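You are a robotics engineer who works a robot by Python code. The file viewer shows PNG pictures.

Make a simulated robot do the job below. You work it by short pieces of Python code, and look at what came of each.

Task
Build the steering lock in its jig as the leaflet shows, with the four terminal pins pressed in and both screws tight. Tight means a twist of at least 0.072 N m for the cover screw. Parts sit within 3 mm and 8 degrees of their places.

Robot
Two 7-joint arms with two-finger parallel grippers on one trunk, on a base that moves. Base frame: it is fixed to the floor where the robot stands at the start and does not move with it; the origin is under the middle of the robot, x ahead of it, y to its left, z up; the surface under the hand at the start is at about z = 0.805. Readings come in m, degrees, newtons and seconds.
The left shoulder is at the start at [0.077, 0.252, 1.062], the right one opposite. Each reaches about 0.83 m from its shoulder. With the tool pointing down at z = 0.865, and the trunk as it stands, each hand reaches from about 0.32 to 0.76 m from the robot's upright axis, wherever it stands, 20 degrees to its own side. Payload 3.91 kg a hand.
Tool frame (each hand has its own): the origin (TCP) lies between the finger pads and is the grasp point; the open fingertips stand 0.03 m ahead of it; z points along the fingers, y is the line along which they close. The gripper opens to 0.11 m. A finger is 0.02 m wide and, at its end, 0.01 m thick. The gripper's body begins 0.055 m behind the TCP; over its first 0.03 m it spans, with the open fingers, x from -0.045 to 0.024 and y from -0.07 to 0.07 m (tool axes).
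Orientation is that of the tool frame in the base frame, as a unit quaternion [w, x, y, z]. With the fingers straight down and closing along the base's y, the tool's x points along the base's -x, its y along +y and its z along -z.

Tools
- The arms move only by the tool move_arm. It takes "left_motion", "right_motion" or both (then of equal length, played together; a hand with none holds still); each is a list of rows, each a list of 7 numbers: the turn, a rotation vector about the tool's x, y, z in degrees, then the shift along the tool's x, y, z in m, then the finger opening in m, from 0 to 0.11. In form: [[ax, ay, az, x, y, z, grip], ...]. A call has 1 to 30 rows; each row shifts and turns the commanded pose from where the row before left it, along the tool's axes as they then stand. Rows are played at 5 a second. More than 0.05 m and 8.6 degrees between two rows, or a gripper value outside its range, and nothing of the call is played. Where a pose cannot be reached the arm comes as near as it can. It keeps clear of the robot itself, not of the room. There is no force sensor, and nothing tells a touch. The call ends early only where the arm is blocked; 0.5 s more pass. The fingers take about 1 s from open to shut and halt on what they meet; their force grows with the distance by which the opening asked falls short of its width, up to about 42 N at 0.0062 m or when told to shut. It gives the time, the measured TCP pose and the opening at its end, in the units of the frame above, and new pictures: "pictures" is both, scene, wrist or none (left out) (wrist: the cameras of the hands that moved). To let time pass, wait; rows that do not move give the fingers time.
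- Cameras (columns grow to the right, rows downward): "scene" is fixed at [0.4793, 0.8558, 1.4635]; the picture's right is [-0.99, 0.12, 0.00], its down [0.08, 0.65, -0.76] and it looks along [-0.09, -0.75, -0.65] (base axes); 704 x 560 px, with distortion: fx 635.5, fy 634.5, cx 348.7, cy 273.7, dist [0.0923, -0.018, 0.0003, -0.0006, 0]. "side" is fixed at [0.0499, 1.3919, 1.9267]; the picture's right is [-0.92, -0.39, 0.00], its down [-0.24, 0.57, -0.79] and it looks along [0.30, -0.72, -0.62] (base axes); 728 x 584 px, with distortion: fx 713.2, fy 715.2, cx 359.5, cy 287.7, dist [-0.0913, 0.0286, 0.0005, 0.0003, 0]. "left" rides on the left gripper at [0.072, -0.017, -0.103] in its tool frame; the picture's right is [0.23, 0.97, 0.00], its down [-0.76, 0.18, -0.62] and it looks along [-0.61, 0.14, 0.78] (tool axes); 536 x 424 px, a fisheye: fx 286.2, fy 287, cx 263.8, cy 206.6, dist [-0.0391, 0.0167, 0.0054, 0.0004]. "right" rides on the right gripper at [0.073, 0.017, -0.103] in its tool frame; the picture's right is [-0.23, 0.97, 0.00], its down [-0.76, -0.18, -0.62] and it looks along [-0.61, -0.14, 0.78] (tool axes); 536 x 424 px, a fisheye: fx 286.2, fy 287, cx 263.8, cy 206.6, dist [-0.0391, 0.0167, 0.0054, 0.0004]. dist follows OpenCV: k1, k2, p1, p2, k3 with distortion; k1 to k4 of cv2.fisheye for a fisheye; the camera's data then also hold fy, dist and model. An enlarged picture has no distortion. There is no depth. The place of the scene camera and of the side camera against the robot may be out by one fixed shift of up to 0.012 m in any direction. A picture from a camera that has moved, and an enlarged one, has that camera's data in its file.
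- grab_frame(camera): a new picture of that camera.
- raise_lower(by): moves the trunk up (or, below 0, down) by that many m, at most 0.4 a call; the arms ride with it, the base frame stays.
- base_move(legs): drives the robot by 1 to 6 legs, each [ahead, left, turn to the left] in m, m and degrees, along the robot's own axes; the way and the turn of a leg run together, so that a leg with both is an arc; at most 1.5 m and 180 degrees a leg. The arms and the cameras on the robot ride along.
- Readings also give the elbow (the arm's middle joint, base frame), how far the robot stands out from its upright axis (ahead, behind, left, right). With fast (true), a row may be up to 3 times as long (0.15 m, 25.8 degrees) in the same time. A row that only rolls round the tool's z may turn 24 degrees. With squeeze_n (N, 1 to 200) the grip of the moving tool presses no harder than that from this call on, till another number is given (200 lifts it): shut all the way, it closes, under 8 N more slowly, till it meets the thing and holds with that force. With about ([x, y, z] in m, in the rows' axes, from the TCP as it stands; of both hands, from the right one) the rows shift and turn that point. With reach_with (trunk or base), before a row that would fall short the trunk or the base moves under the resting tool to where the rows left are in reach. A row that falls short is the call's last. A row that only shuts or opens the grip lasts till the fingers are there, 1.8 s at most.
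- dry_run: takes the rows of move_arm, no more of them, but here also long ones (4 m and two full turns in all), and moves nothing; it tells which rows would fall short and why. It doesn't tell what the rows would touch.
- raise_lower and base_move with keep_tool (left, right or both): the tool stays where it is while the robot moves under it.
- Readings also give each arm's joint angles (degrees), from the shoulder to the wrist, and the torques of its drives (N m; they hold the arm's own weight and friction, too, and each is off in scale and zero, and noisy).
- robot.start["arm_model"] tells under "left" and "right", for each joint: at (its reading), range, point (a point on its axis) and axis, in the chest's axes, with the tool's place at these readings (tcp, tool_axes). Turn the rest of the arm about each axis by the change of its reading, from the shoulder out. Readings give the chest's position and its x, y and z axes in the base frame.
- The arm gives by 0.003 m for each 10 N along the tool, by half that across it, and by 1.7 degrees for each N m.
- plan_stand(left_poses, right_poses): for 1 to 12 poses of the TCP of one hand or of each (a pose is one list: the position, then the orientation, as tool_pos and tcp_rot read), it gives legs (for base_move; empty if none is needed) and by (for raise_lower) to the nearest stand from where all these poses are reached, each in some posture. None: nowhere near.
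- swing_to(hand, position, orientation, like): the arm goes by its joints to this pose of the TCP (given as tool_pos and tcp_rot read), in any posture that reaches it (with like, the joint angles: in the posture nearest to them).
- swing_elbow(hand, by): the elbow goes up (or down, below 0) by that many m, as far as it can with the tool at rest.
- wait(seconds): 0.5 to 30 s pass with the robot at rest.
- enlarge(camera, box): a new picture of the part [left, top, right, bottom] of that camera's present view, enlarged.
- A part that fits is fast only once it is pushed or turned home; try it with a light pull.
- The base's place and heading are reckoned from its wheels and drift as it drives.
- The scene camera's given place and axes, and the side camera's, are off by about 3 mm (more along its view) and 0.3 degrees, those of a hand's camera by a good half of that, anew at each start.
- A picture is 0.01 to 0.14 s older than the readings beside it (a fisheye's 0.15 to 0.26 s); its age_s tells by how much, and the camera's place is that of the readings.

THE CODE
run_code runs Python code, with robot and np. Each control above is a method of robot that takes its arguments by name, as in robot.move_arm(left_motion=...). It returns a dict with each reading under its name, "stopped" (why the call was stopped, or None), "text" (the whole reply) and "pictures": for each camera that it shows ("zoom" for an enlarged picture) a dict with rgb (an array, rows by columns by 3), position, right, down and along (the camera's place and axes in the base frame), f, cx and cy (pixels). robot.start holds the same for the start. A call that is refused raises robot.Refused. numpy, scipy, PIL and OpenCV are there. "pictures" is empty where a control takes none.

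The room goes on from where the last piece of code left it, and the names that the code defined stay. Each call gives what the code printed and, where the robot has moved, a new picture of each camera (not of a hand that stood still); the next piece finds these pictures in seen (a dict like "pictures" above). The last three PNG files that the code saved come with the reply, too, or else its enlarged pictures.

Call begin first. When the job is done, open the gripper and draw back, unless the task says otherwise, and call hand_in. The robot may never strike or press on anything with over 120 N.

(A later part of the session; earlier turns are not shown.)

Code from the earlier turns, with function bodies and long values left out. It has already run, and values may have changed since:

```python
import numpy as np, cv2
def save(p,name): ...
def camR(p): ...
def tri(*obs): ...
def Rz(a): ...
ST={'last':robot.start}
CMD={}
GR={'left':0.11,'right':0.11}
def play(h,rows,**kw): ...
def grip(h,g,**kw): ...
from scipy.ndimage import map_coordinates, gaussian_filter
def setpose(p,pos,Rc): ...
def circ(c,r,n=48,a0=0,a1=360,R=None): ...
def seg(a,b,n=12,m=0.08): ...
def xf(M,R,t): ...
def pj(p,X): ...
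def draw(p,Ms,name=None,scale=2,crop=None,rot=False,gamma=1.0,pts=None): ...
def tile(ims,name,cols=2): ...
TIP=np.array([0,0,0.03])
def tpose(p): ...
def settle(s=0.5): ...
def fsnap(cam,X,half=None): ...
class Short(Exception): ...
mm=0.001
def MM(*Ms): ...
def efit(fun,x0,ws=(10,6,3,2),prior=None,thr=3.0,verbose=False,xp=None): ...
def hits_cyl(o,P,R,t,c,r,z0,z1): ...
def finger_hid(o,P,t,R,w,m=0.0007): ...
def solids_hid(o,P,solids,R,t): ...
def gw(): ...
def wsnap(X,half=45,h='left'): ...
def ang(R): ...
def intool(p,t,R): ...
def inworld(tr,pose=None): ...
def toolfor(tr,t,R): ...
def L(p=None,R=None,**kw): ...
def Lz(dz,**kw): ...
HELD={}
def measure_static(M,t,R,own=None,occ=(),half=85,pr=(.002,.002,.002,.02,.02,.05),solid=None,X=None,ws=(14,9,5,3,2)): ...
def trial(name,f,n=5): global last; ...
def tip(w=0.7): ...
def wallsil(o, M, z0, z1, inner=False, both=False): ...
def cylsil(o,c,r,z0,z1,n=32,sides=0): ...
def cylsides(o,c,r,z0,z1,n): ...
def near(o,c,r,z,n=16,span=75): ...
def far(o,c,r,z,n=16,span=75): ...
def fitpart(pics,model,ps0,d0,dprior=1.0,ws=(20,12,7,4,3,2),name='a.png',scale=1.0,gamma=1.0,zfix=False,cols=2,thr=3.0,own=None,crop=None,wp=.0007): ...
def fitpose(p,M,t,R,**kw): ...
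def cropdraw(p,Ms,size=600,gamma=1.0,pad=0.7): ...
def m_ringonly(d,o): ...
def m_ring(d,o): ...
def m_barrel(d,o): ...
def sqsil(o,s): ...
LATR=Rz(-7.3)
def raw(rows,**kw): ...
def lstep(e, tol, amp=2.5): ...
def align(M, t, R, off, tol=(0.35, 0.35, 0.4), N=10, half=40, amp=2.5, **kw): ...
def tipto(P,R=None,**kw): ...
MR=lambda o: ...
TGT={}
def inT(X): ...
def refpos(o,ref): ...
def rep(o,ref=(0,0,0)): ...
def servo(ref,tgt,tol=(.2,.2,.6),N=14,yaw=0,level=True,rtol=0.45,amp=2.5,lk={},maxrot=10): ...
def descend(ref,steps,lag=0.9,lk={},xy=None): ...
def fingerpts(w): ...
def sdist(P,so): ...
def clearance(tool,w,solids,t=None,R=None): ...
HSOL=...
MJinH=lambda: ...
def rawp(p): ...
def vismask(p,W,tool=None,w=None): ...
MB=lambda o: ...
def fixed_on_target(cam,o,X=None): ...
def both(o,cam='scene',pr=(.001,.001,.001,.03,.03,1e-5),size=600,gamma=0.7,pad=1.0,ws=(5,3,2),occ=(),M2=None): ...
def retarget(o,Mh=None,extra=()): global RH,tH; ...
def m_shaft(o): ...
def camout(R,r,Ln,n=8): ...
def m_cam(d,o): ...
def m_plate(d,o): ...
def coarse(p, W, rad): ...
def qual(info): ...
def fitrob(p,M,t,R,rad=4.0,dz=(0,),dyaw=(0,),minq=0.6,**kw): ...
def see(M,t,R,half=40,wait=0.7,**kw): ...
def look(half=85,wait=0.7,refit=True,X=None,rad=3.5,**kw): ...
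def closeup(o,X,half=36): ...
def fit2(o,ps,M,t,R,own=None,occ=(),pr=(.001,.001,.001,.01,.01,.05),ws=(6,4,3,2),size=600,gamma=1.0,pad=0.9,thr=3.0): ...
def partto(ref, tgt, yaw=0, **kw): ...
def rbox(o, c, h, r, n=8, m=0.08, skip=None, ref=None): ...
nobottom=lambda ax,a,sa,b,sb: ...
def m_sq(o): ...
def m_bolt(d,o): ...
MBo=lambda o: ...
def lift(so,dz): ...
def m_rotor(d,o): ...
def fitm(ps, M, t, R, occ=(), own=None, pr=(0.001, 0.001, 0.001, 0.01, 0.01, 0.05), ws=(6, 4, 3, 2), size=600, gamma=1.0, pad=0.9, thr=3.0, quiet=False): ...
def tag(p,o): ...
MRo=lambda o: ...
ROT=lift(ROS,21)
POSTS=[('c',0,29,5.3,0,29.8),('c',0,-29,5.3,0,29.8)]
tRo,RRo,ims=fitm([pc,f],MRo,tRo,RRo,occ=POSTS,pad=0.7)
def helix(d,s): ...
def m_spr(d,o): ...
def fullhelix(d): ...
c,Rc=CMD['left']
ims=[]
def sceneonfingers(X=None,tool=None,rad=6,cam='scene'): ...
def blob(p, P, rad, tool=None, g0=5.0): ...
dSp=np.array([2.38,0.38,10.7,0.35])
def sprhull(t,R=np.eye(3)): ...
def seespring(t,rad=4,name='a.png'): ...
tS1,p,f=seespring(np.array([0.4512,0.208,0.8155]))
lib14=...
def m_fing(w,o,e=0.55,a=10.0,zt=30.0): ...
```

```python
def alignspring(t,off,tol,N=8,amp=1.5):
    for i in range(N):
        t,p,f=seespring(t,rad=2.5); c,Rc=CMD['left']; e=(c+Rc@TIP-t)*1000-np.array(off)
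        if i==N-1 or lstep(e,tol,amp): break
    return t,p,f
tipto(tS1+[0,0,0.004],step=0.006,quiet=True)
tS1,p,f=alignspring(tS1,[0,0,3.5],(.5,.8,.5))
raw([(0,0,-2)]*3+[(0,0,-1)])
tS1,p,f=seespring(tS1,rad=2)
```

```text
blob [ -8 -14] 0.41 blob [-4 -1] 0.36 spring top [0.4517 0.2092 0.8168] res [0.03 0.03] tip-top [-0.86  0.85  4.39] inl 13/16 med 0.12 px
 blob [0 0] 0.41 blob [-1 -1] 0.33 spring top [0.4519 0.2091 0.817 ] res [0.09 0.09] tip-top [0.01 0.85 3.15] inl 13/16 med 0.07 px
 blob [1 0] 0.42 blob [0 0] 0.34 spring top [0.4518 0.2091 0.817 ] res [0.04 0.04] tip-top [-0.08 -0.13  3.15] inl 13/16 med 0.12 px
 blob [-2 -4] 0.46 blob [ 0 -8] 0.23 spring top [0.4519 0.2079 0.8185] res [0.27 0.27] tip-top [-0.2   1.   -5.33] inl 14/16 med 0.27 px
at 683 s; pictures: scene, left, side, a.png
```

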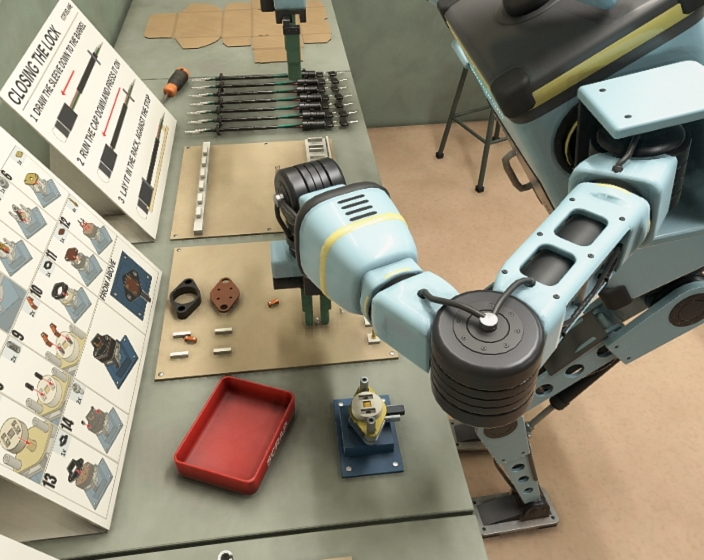

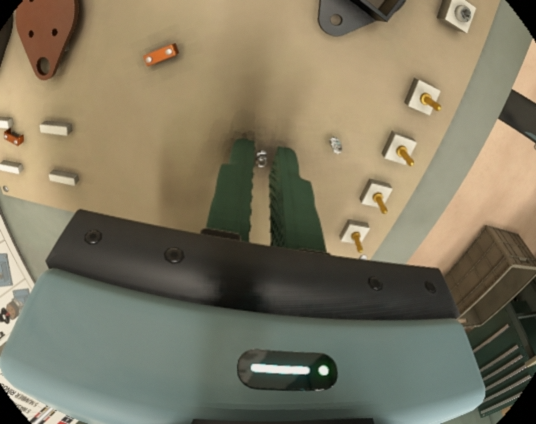

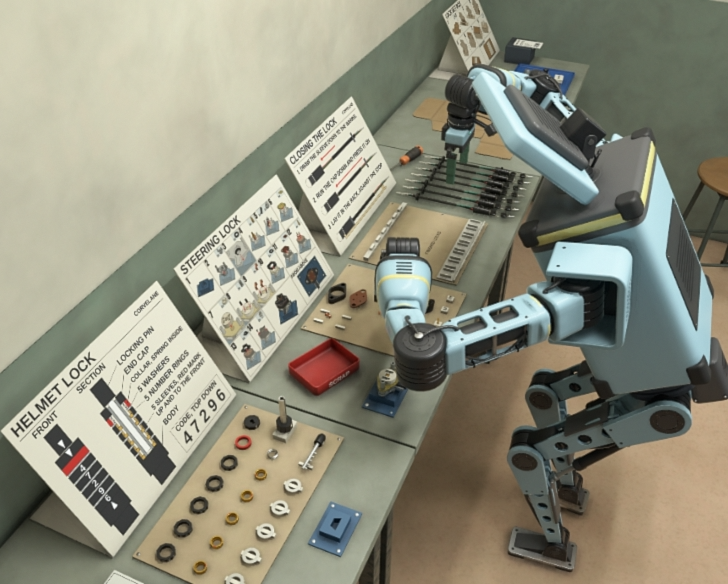

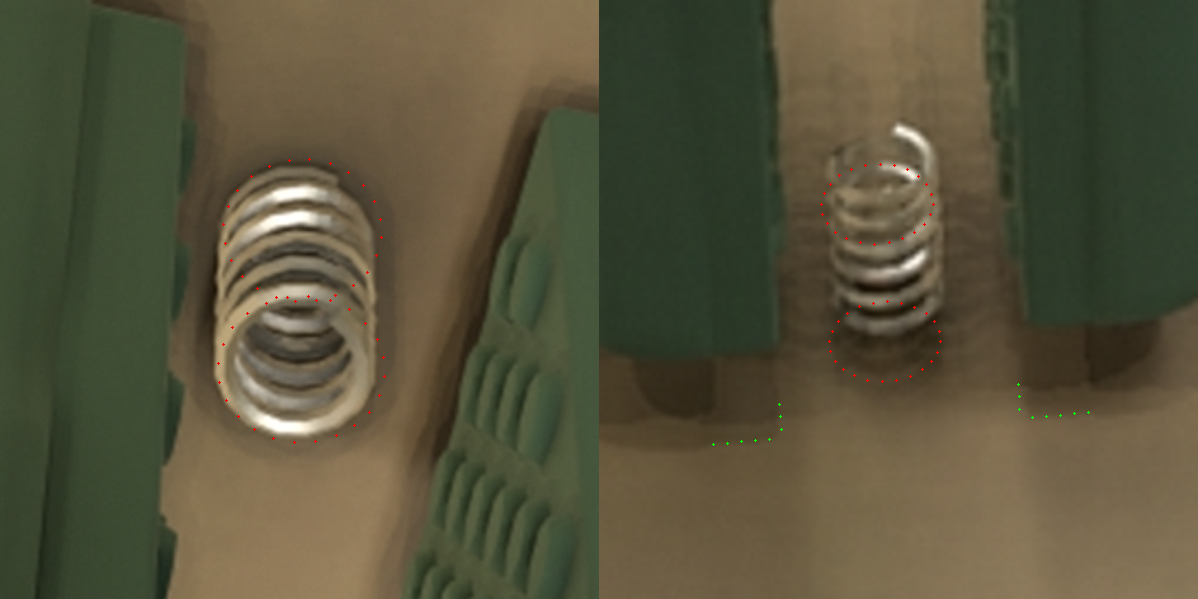

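```python
lib14=lib14+'''
def chroma(f,fun):
    a=gaussian_filter(f['rgb'].astype(float),(0.7,0.7,0)); q=dict(f); q.pop('_G',None); q['_g']=np.repeat(fun(a)[...,None],3,2); return q
green=lambda a:a[...,1]-0.5*a[...,0]*2.0
def sceneonfingers(X=None,tool=None,rad=6,cam='scene'):
    c,Rc=tool or CMD['left']; tip=c+Rc@TIP; f=fsnap(cam,tip if X is None else X)
    W=xf(m_fing(gw(),Rc.T@(f['position']-c)*1000),Rc,c); dep=(tip-f['position'])@f['along']
    fc=chroma(f,lambda a:200*(a[...,1]-a[...,0])/(a[...,1]+a[...,0]+10))
    G=np.stack(np.gradient(gaussian_filter(fc['_g'][...,0],1.0),axis=(1,0)),-1)
    uv=pj(f,W[:,:3]); t=pj(f,W[:,:3]+W[:,3:]*1e-4)-uv; t/=np.linalg.norm(t,axis=1)[:,None]; nr=np.c_[-t[:,1],t[:,0]]
    r=int(rad*mm*f['f']/dep); s=np.arange(-r,r+1); D=np.stack(np.meshgrid(s,s),-1).reshape(-1,2)
    Q=np.round(uv[None]+D[:,None]).astype(int); v=G[np.clip(Q[...,1],0,G.shape[0]-1),np.clip(Q[...,0],0,G.shape[1]-1)]
    a=abs((v*nr[None]).sum(-1)); d=D[np.argmax(np.sqrt(a).mean(1))]
    x0=-(d[0]*f['right']+d[1]*f['down'])*dep/f['f']; B=np.array([f['right'],f['down']]).T
    x,info=efit(lambda x:[(setpose(f,f['position']+x0+B@x,camR(f)),W)],np.zeros(2),ws=(2,2,2),prior=[.002]*2)
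    f=setpose(f,f['position']+x0+B@x,camR(f)); f['tool']=(c,Rc); f['w']=gw(); f['Wf']=W; f['finfo']=info
    if qual(info)<0.5: draw(f,[W],'fail.png',1.5); raise Short('fingers not found '+info)
    return f
'''
exec(lib14); open('lib14.py','w').write(lib14)
tS1,p,f=seespring(np.array([0.4518,0.2091,0.817]),rad=2.5)
```

```text
blob [-2 -5] 0.46 blob [-1  2] 0.35 spring top [0.452  0.2091 0.8164] res [0.05 0.05] tip-top [-0.28 -0.15 -3.21] inl 15/16 med 0.15 px
at 684 s; pictures: scene, side, a.png
```

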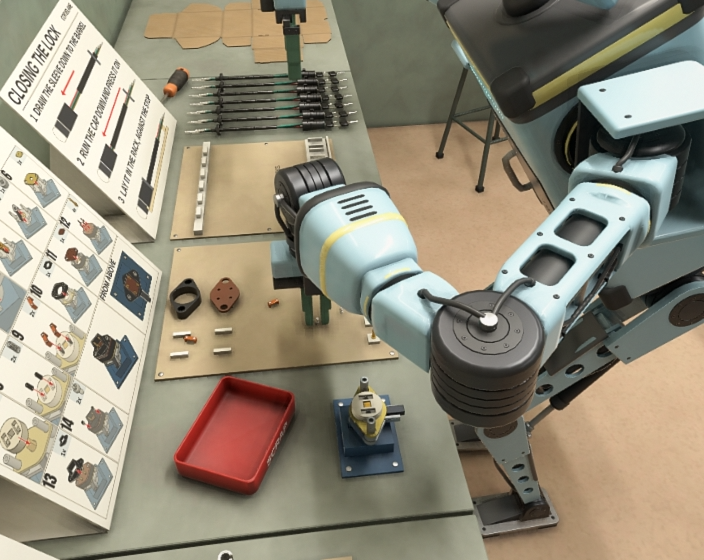

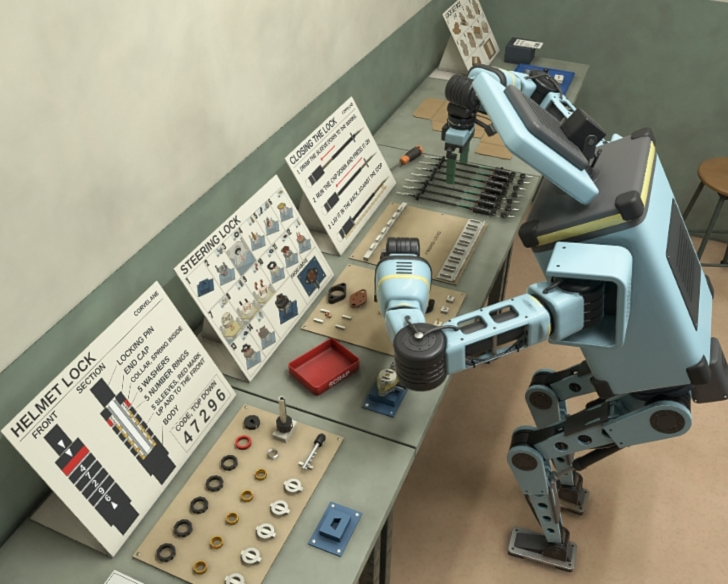

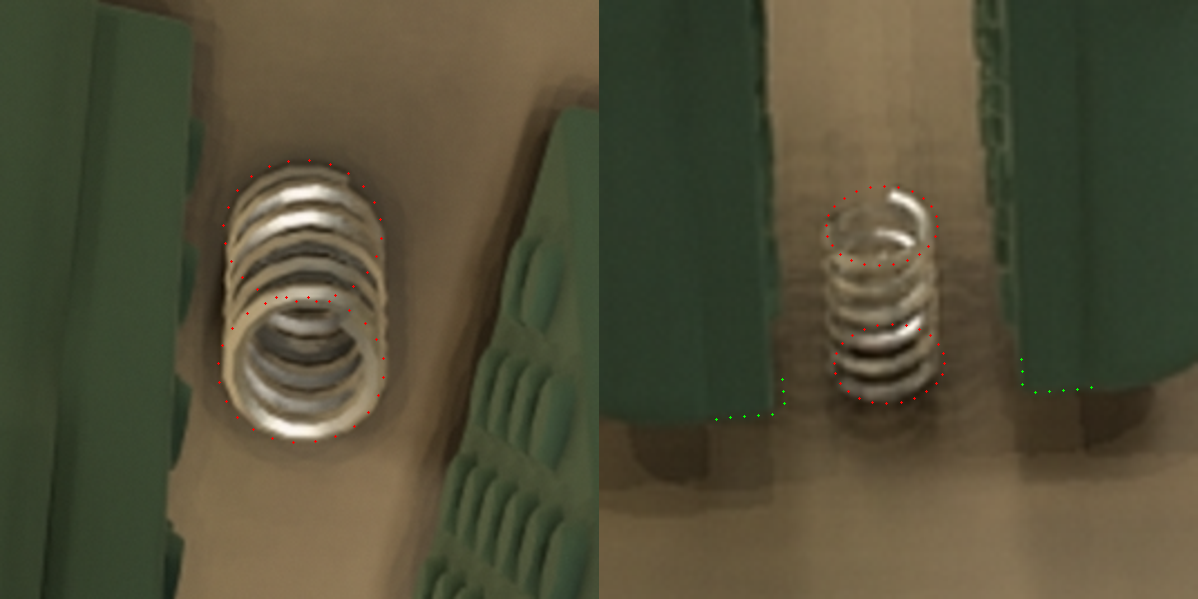

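```python
raw([(0,0,-1)])
tS1,p,f=seespring(tS1,rad=2)
grip('left',0.003,squeeze_n=200); settle(0.7); print(gw())
p=wsnap(tS1-[0,0,.005],36); f=fsnap('scene',tS1)
tile([cropdraw(p,[sprhull(tS1)],700,pad=1.0),cropdraw(f,[sprhull(tS1)],700,pad=1.4,gamma=0.7)],'b.png')
```

```text
blob [  5 -10] 0.47 blob [ 1 -3] 0.37 spring top [0.4518 0.2082 0.8164] res [0.07 0.07] tip-top [-0.03  0.78 -4.23] inl 15/16 med 0.25 px
left t 686.2 pos [0.4516 0.2072 0.8397] yaw/tilt/roll [89.51  0.24 -0.08] grip 0.0046 meas-cmd mm [-0.1 -1.7 -2.4] rot [ 0.24 -0.08  0.01]
0.0047
at 687 s; pictures: scene, left, side, a.png, b.png
```

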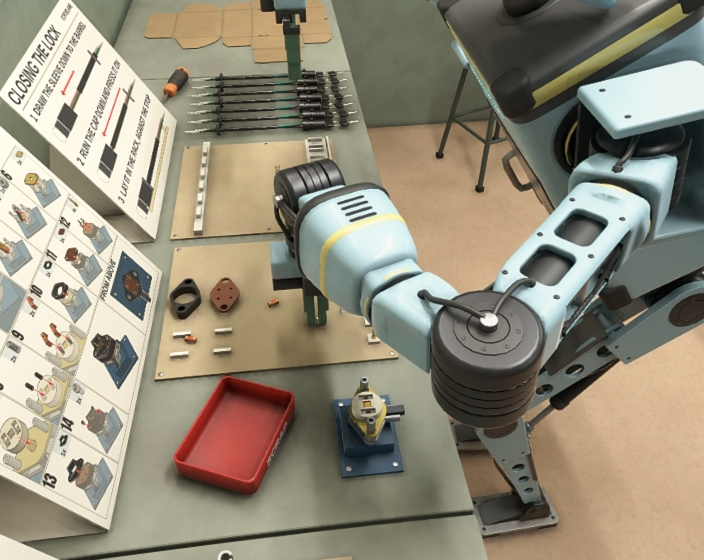

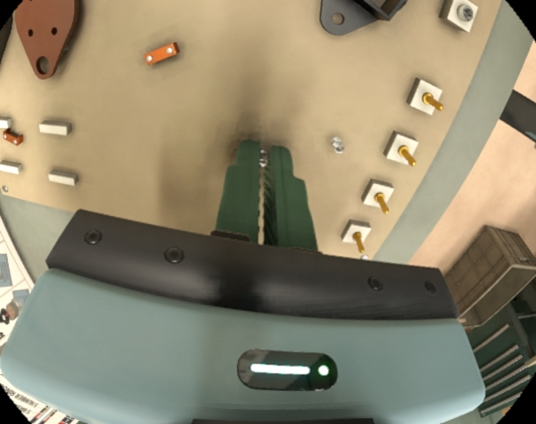

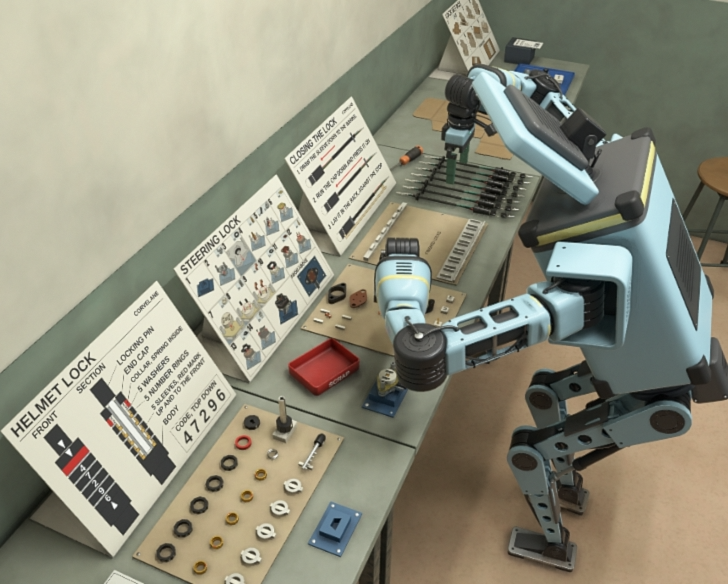

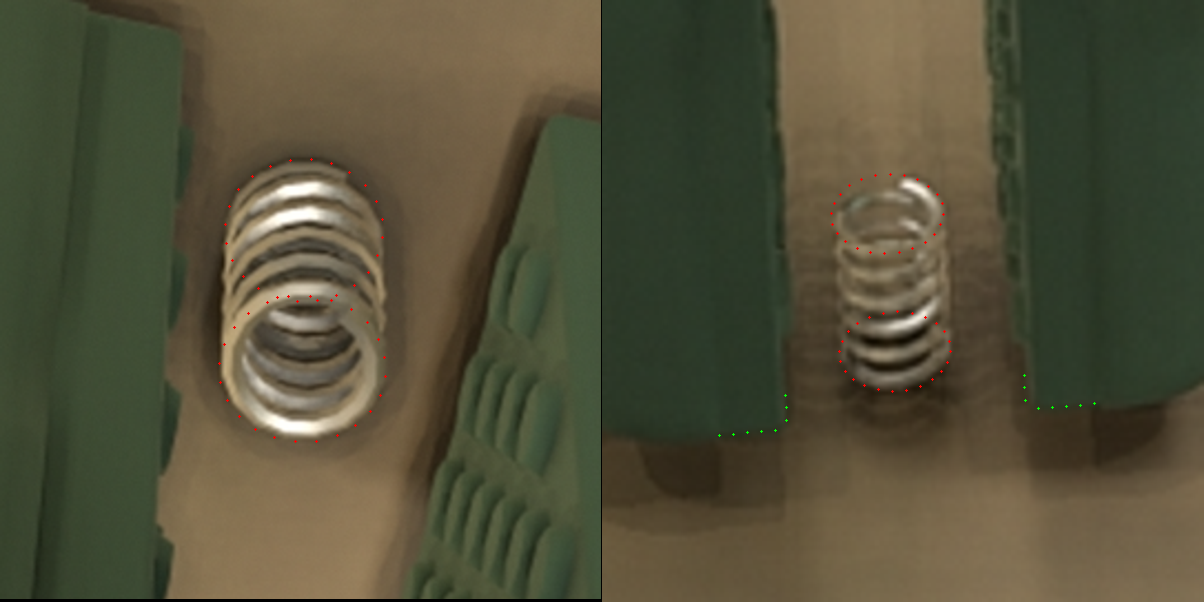

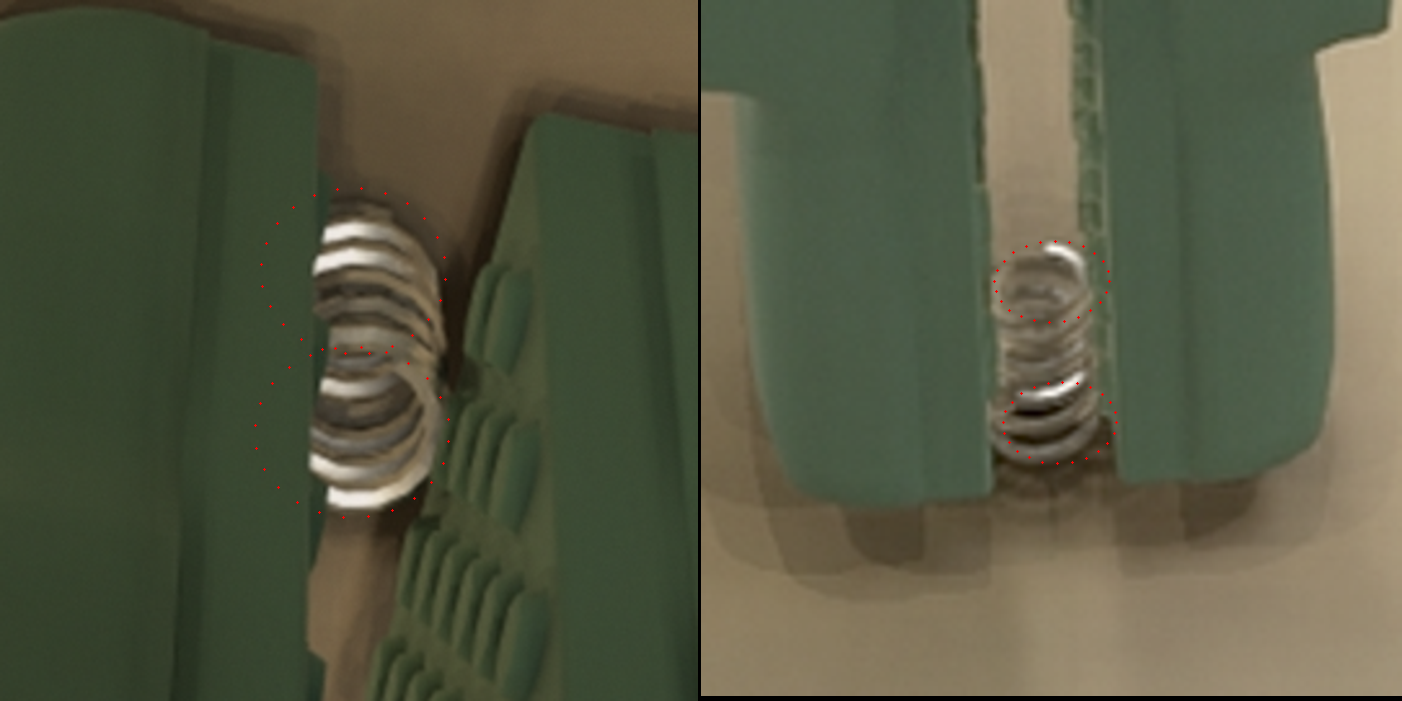

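```python
c,Rc=CMD['left']; tr=(Rc.T@(tS1-c),Rc.T@Rz(248)); tr[0][1]=0; print(tr[0]*1000)
p0=tpose(p)
raw([(0,0,3)]*3); Lz(0.02,quiet=True); settle(0.7)
t,R=inworld(tr); p=wsnap(t-[0,0,.005],36); ims=[cropdraw(p,[sprhull(t)],600,pad=1.0)]; print(gw())
MSp=lambda o:m_spr(dSp,o)
HELD.clear(); HELD.update(M=MSp,tr=tr,solid=[('c',0,0,3,-11,0)],own=None,half=36,c=(0,0,-5))
NR=dict(refit=False,close=True)
L([CMD['left'][0][0],CMD['left'][0][1],0.935],quiet=True)
L([0.407,0.409,0.935],quiet=True)
o=look(**NR); rep(o)
def tippoint(P,**kw): return tipto(TGT['t']+TGT['R']@np.array(P,float)*mm,**kw)
tippoint([0.5,10,44],step=0.015,quiet=True)
o=look(**NR); rep(o,(0,0,-10.8))
t,R=o['part']; ims.append(cropdraw(o['pht'],[sprhull(t)],600,pad=1.0))
pc=tag(closeup(o,tRo,52),o); f,Wt=fixed_on_target('scene',o); tag(f,o)
tRo,RRo,im2=fitm([pc,f],MRo,tRo,RRo,occ=POSTS,pad=0.8)
ims.append(cropdraw(f,[sprhull(t)],600,pad=1.4,gamma=0.7))
tile(ims+im2,'a.png',3)
```

```text
[ 0.7755  0.     25.7677]
0.0047
ref [ 1.96  7.25 68.83] ypr [-111.44   -0.1    -0.02] | in tool [ 0.78  0.   25.77] | tip [ 1.95  8.02 64.59] ('', 'inl 135/147 med 0.20 px')
ref [-0.07  8.95 37.05] ypr [-111.41   -0.12   -0.01] | in tool [ 0.78  0.   25.77] | tip [-0.06  9.74 43.62] ('', 'inl 134/144 med 0.23 px')
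scene trim [ 0.06  0.14 -0.04] inl 112/163 med 0.49 px
fitm at [ 0.63 -0.2  21.34] ypr [ 0.37 -0.14 -0.38] inl 169/173 med 0.21 px [104, 69]
at 694 s; pictures: scene, left, side, a.png
```

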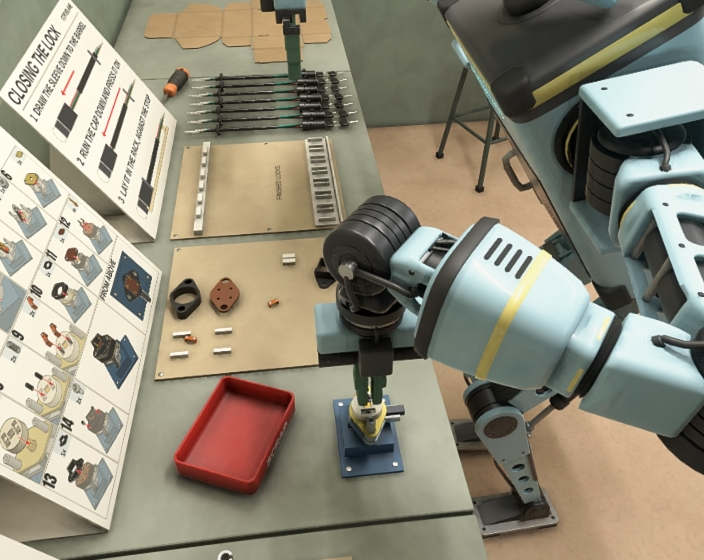

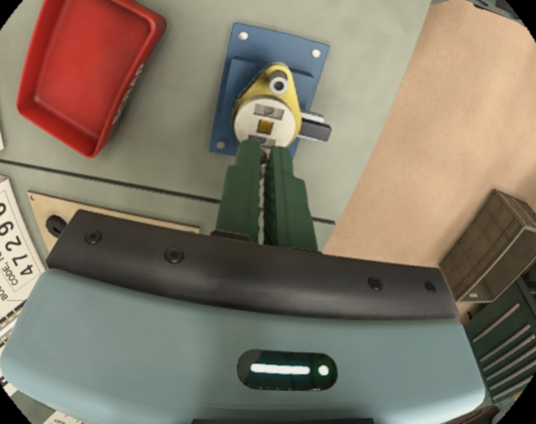

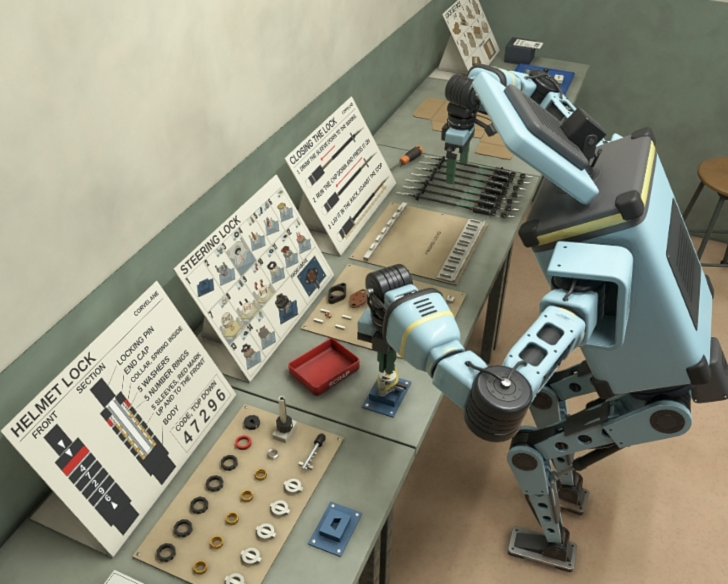

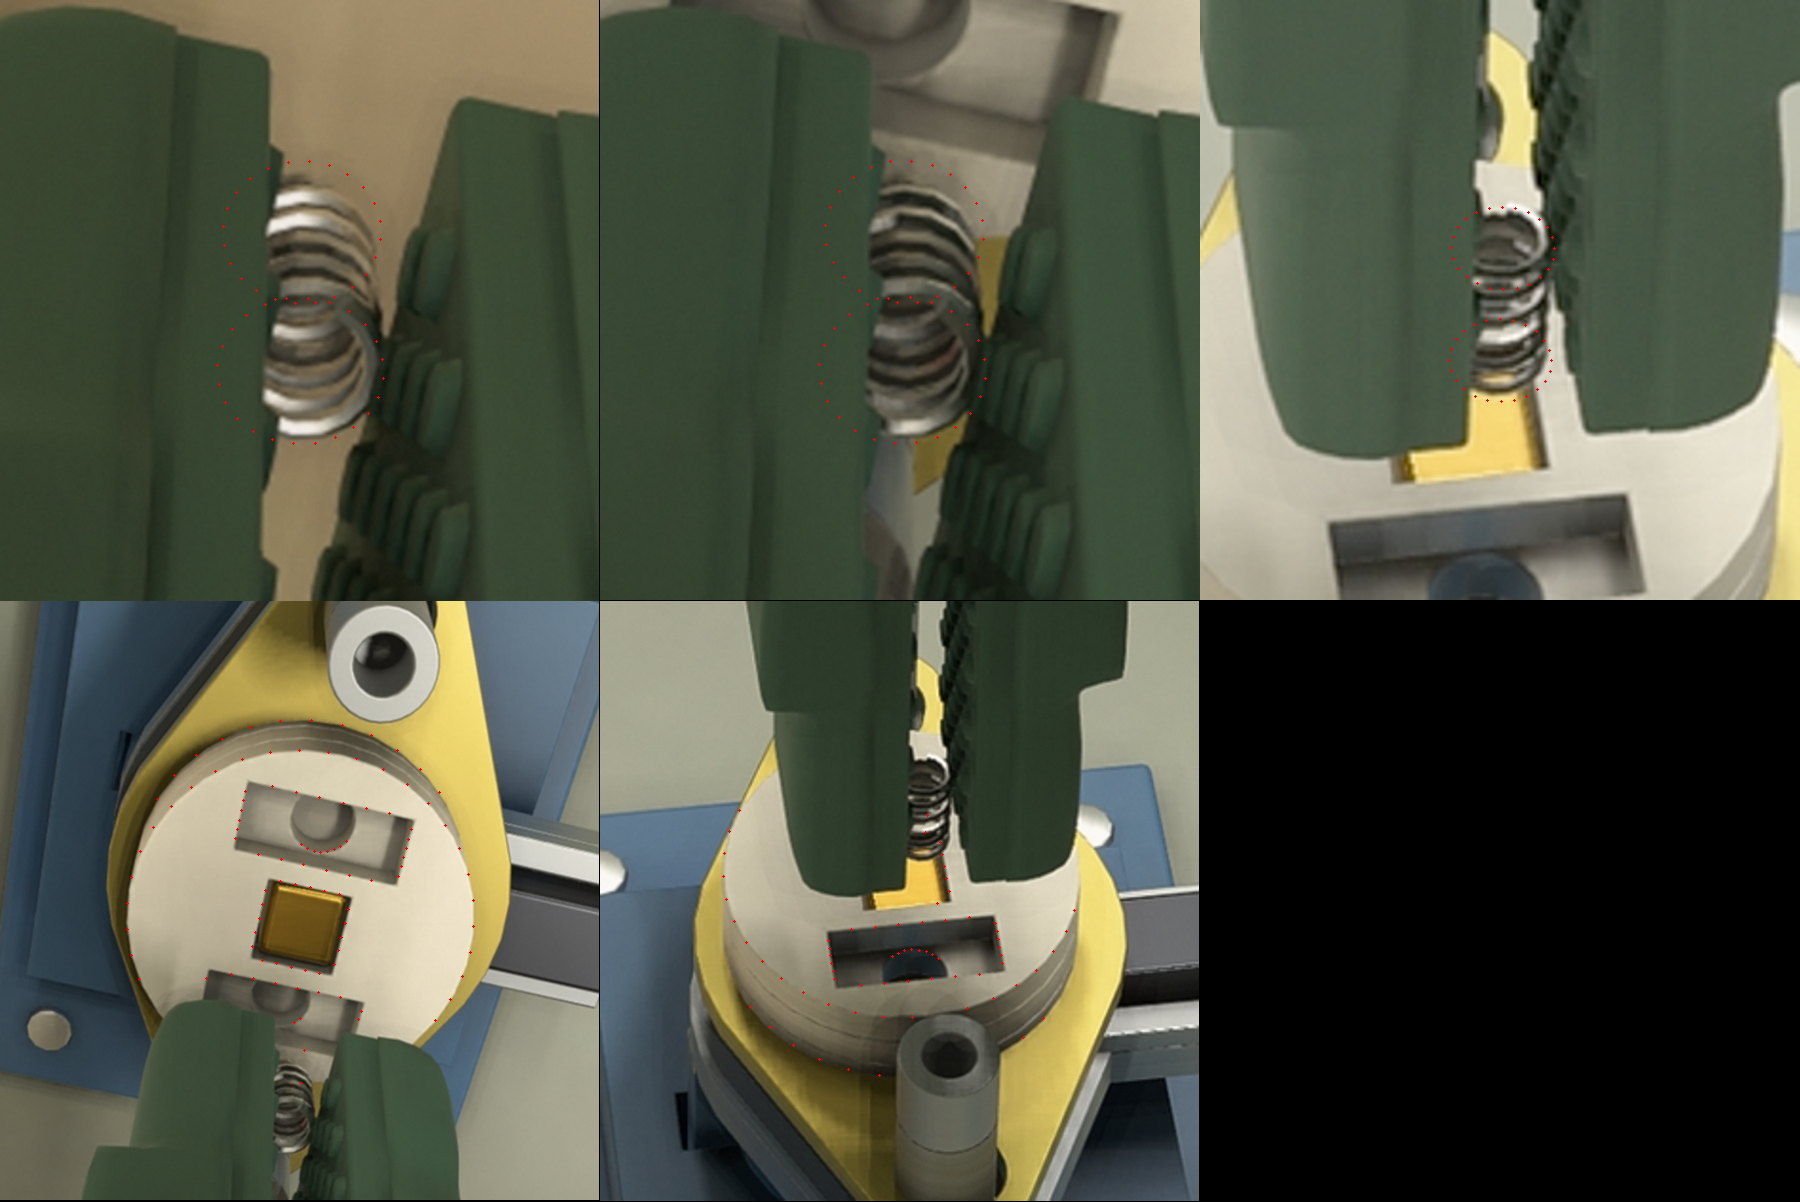

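```python
lib15='''
def creep(ref,xy,zend,tol=(.45,.45),N=30,lk={},lag=0.8,step=1,hook=None):
    # down in 1 mm steps; a sideways jump of the arm is taken back first
    last=None; tries=0; lg=0
    for i in range(N):
        o=look(**lk); r=refpos(o,ref); e=np.r_[r[:2]-xy,0]
        if last is not None: lg=0.5*lg+(r[2]-last)
        print(i,'ref',r.round(2),'err',e[:2].round(2),'lag %.2f'%lg,'ypr',ang(TGT['R'].T@o['part'][1]),o['info'])
        if hook and hook(o): return o,False
        if lg>lag: print('held up'); return o,False
        el=LATR.T@TGT['R']@e; bad=abs(el[:2])>np.array(tol)
        if bad.any():
            tries+=1
            if tries>4: print('sideways error stays'); return o,False
            d=np.where(bad,-np.sign(el[:2])*np.maximum(0.5,abs(el[:2])-0.5),0); raw([(*d,0)]); last=None; continue
        tries=0
        if r[2]<zend+0.5: return o,True
        s=int(min(step,max(1,np.floor(r[2]-zend)))); raw([(0,0,-s)]); last=r[2]-s
    return o,False
def tippoint(P,**kw): return tipto(TGT['t']+TGT['R']@np.array(P,float)*mm,**kw)
'''
exec(lib15); open('lib15.py','w').write(lib15)
HOLE=inT(tRo+RRo@np.array([0,10.03,-4])*mm)[:2]; print(HOLE)
REF=(0,0,-10.6)
raw([(0,0,-4)]*3+[(0,0,-1)])
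o,ok=servo(REF,np.r_[HOLE,23.5],tol=(.22,.22,.8),yaw=None,lk=NR,amp=2); print(ok)
t,R=o['part']; f,Wt=fixed_on_target('scene',o); Wr=xf(MRo(RRo.T@(f['position']-tRo)*1000),RRo,tRo)
tile([cropdraw(o['pht'],[sprhull(t)],700,pad=1.6),cropdraw(f,[sprhull(t)],700,pad=1.6,gamma=0.7)],'a.png'); print(clearance(o['tool'],gw(),HSOL+ROT))
```

```text
[0.5759 9.7998]
0 err [-1.98  0.49  1.11] rot [-0.11  0.07 -0.  ] ('', 'inl 130/142 med 0.26 px')
1 err [ 0.13 -0.96  0.07] rot [-0.1   0.08  0.  ] ('', 'inl 124/140 med 0.27 px')
2 err [0.84 0.06 0.06] rot [-0.1   0.08  0.  ] ('', 'inl 123/141 med 0.28 px')
3 err [-0.18  0.23  0.03] rot [-0.1   0.09  0.  ] ('', 'inl 123/142 med 0.26 px')
True
scene trim [ 0.07  0.08 -0.12] inl 118/160 med 0.47 px
[3.4, 24.9, 21.9, 31.7, 27.2, 28.0, 29.9, 9.2]
at 699 s; pictures: scene, left, side, a.png
```

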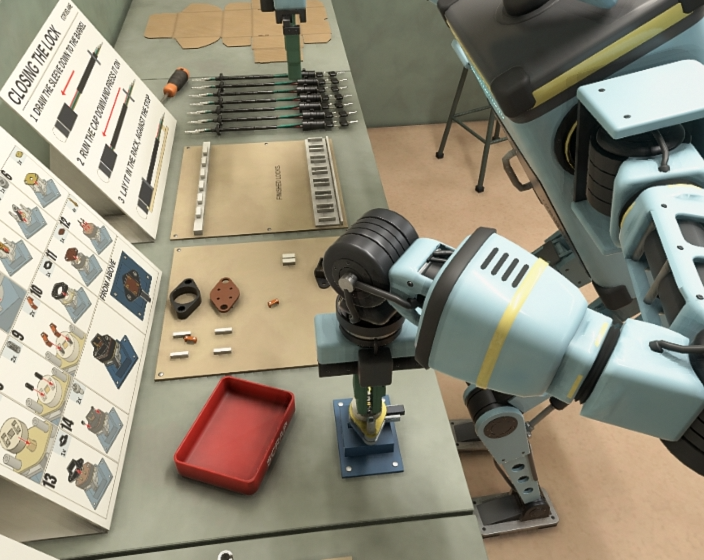

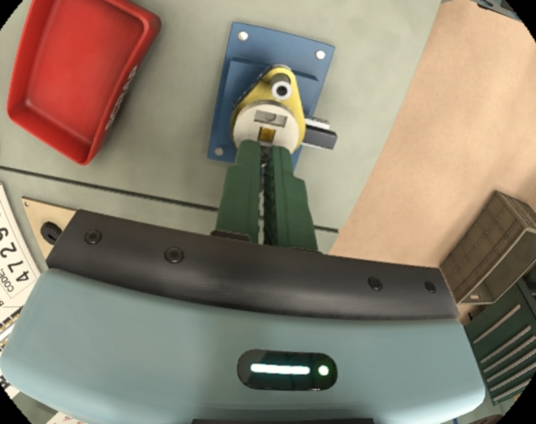

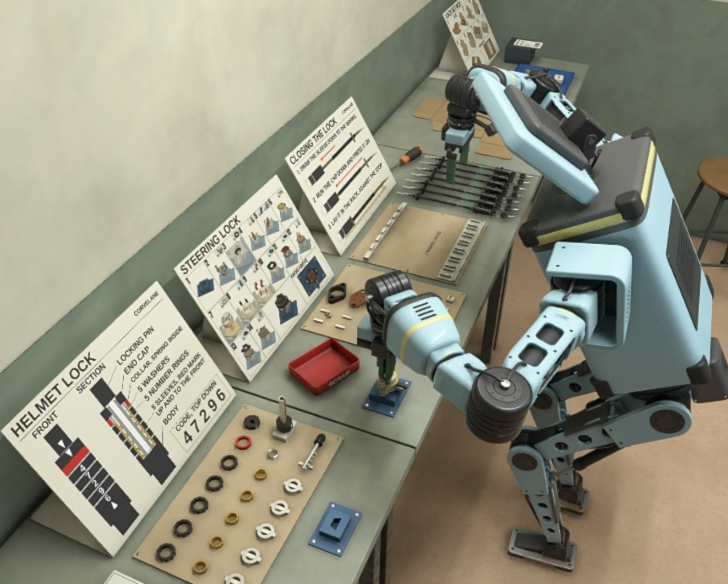

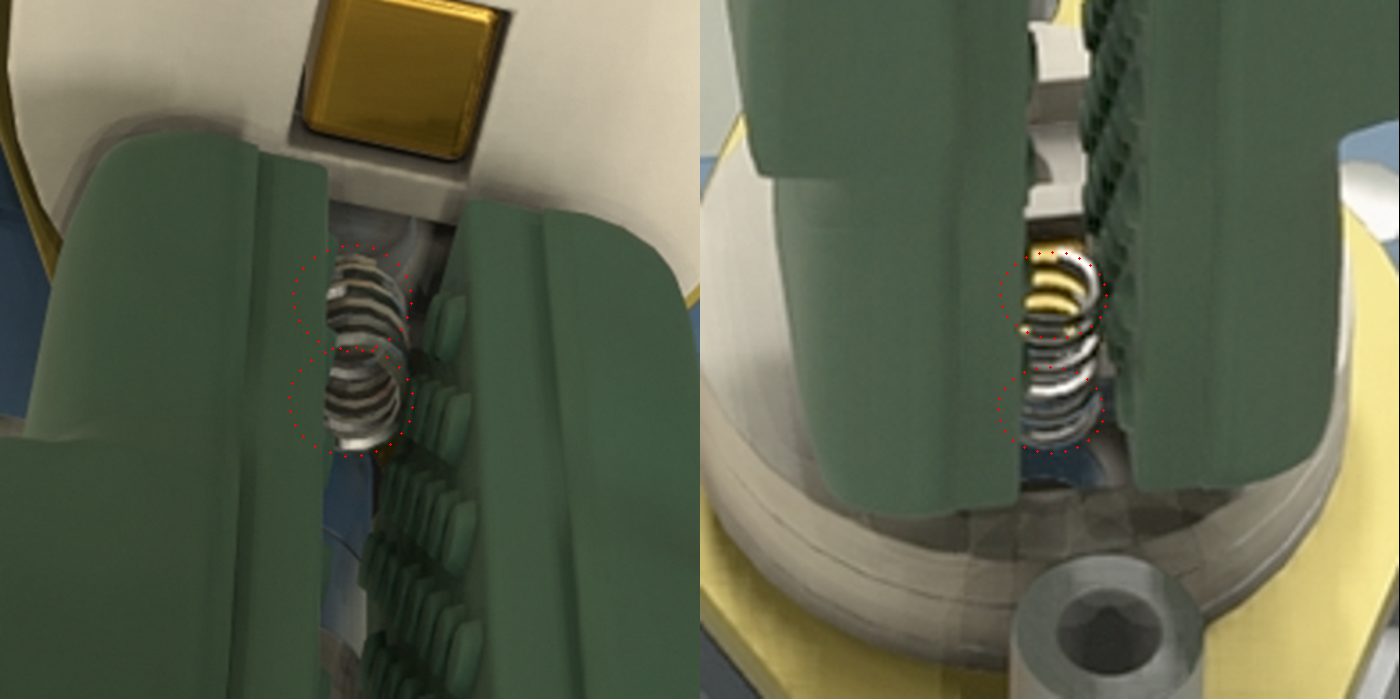

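```python
film=[]
def hk(o):
    film.append(cropdraw(o['pht'],[sprhull(o['part'][0])],330,pad=0.9)); return False
o,ok=creep(REF,HOLE,15.4,lk=NR,hook=hk); print(ok); rep(o,REF)
t,R=o['part']; f,Wt=fixed_on_target('scene',o)
tile(film[:18],'b.png',6)
tile([cropdraw(o['pht'],[sprhull(t)],700,pad=1.6),cropdraw(f,[sprhull(t)],700,pad=1.6,gamma=0.7)],'a.png'); print(clearance(o['tool'],gw(),HSOL+ROT))
```

```text
0 ref [ 0.41  9.98 23.57] err [-0.16  0.18] lag 0.00 ypr [-111.4    -0.11   -0.03] ('', 'inl 126/142 med 0.27 px')
1 ref [-0.14  9.94 21.97] err [-0.71  0.14] lag -0.61 ypr [-111.4    -0.12   -0.04] ('', 'inl 125/141 med 0.28 px')
2 ref [ 0.99  9.81 21.94] err [0.42 0.01] lag -0.61 ypr [-111.39   -0.11   -0.04] ('', 'inl 122/141 med 0.26 px')
3 ref [-0.11  9.91 20.96] err [-0.69  0.11] lag -0.29 ypr [-111.4    -0.12   -0.02] ('', 'inl 126/142 med 0.26 px')
4 ref [-0.08  9.88 21.  ] err [-0.66  0.08] lag -0.29 ypr [-111.4    -0.12   -0.04] ('', 'inl 122/141 med 0.29 px')
5 ref [ 0.91  9.73 20.94] err [ 0.33 -0.07] lag -0.29 ypr [-111.4    -0.12   -0.03] ('', 'inl 120/140 med 0.26 px')
6 ref [ 1.02 10.26 20.51] err [0.44 0.46] lag 0.42 ypr [-111.39   -0.14   -0.03] ('', 'inl 119/140 med 0.27 px')
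7 ref [ 1.03 10.24 20.5 ] err [0.45 0.44] lag 0.42 ypr [-111.4    -0.13   -0.03] ('', 'inl 120/140 med 0.26 px')
8 ref [ 0.9   9.22 20.5 ] err [ 0.32 -0.58] lag 0.42 ypr [-111.39   -0.12   -0.04] ('', 'inl 123/139 med 0.27 px')
9 ref [ 1.64 10.21 20.03] err [1.07 0.41] lag 0.42 ypr [-111.39   -0.13   -0.03] ('', 'inl 120/139 med 0.26 px')
10 ref [ 1.63 10.26 20.02] err [1.06 0.46] lag 0.42 ypr [-111.38   -0.13   -0.03] ('', 'inl 118/139 med 0.28 px')
sideways error stays
False
ref [ 1.63 10.26 20.02] ypr [-111.38   -0.13   -0.03] | in tool [ 0.78  0.   25.77] | tip [ 1.64 11.05 26.39] ('', 'inl 118/139 med 0.28 px')
scene trim [ 0.04  0.12 -0.05] inl 119/159 med 0.42 px
[3.0, 25.0, 18.4, 29.5, 24.0, 24.9, 26.4, 5.7]
at 711 s; pictures: scene, left, side, b.png, a.png
```

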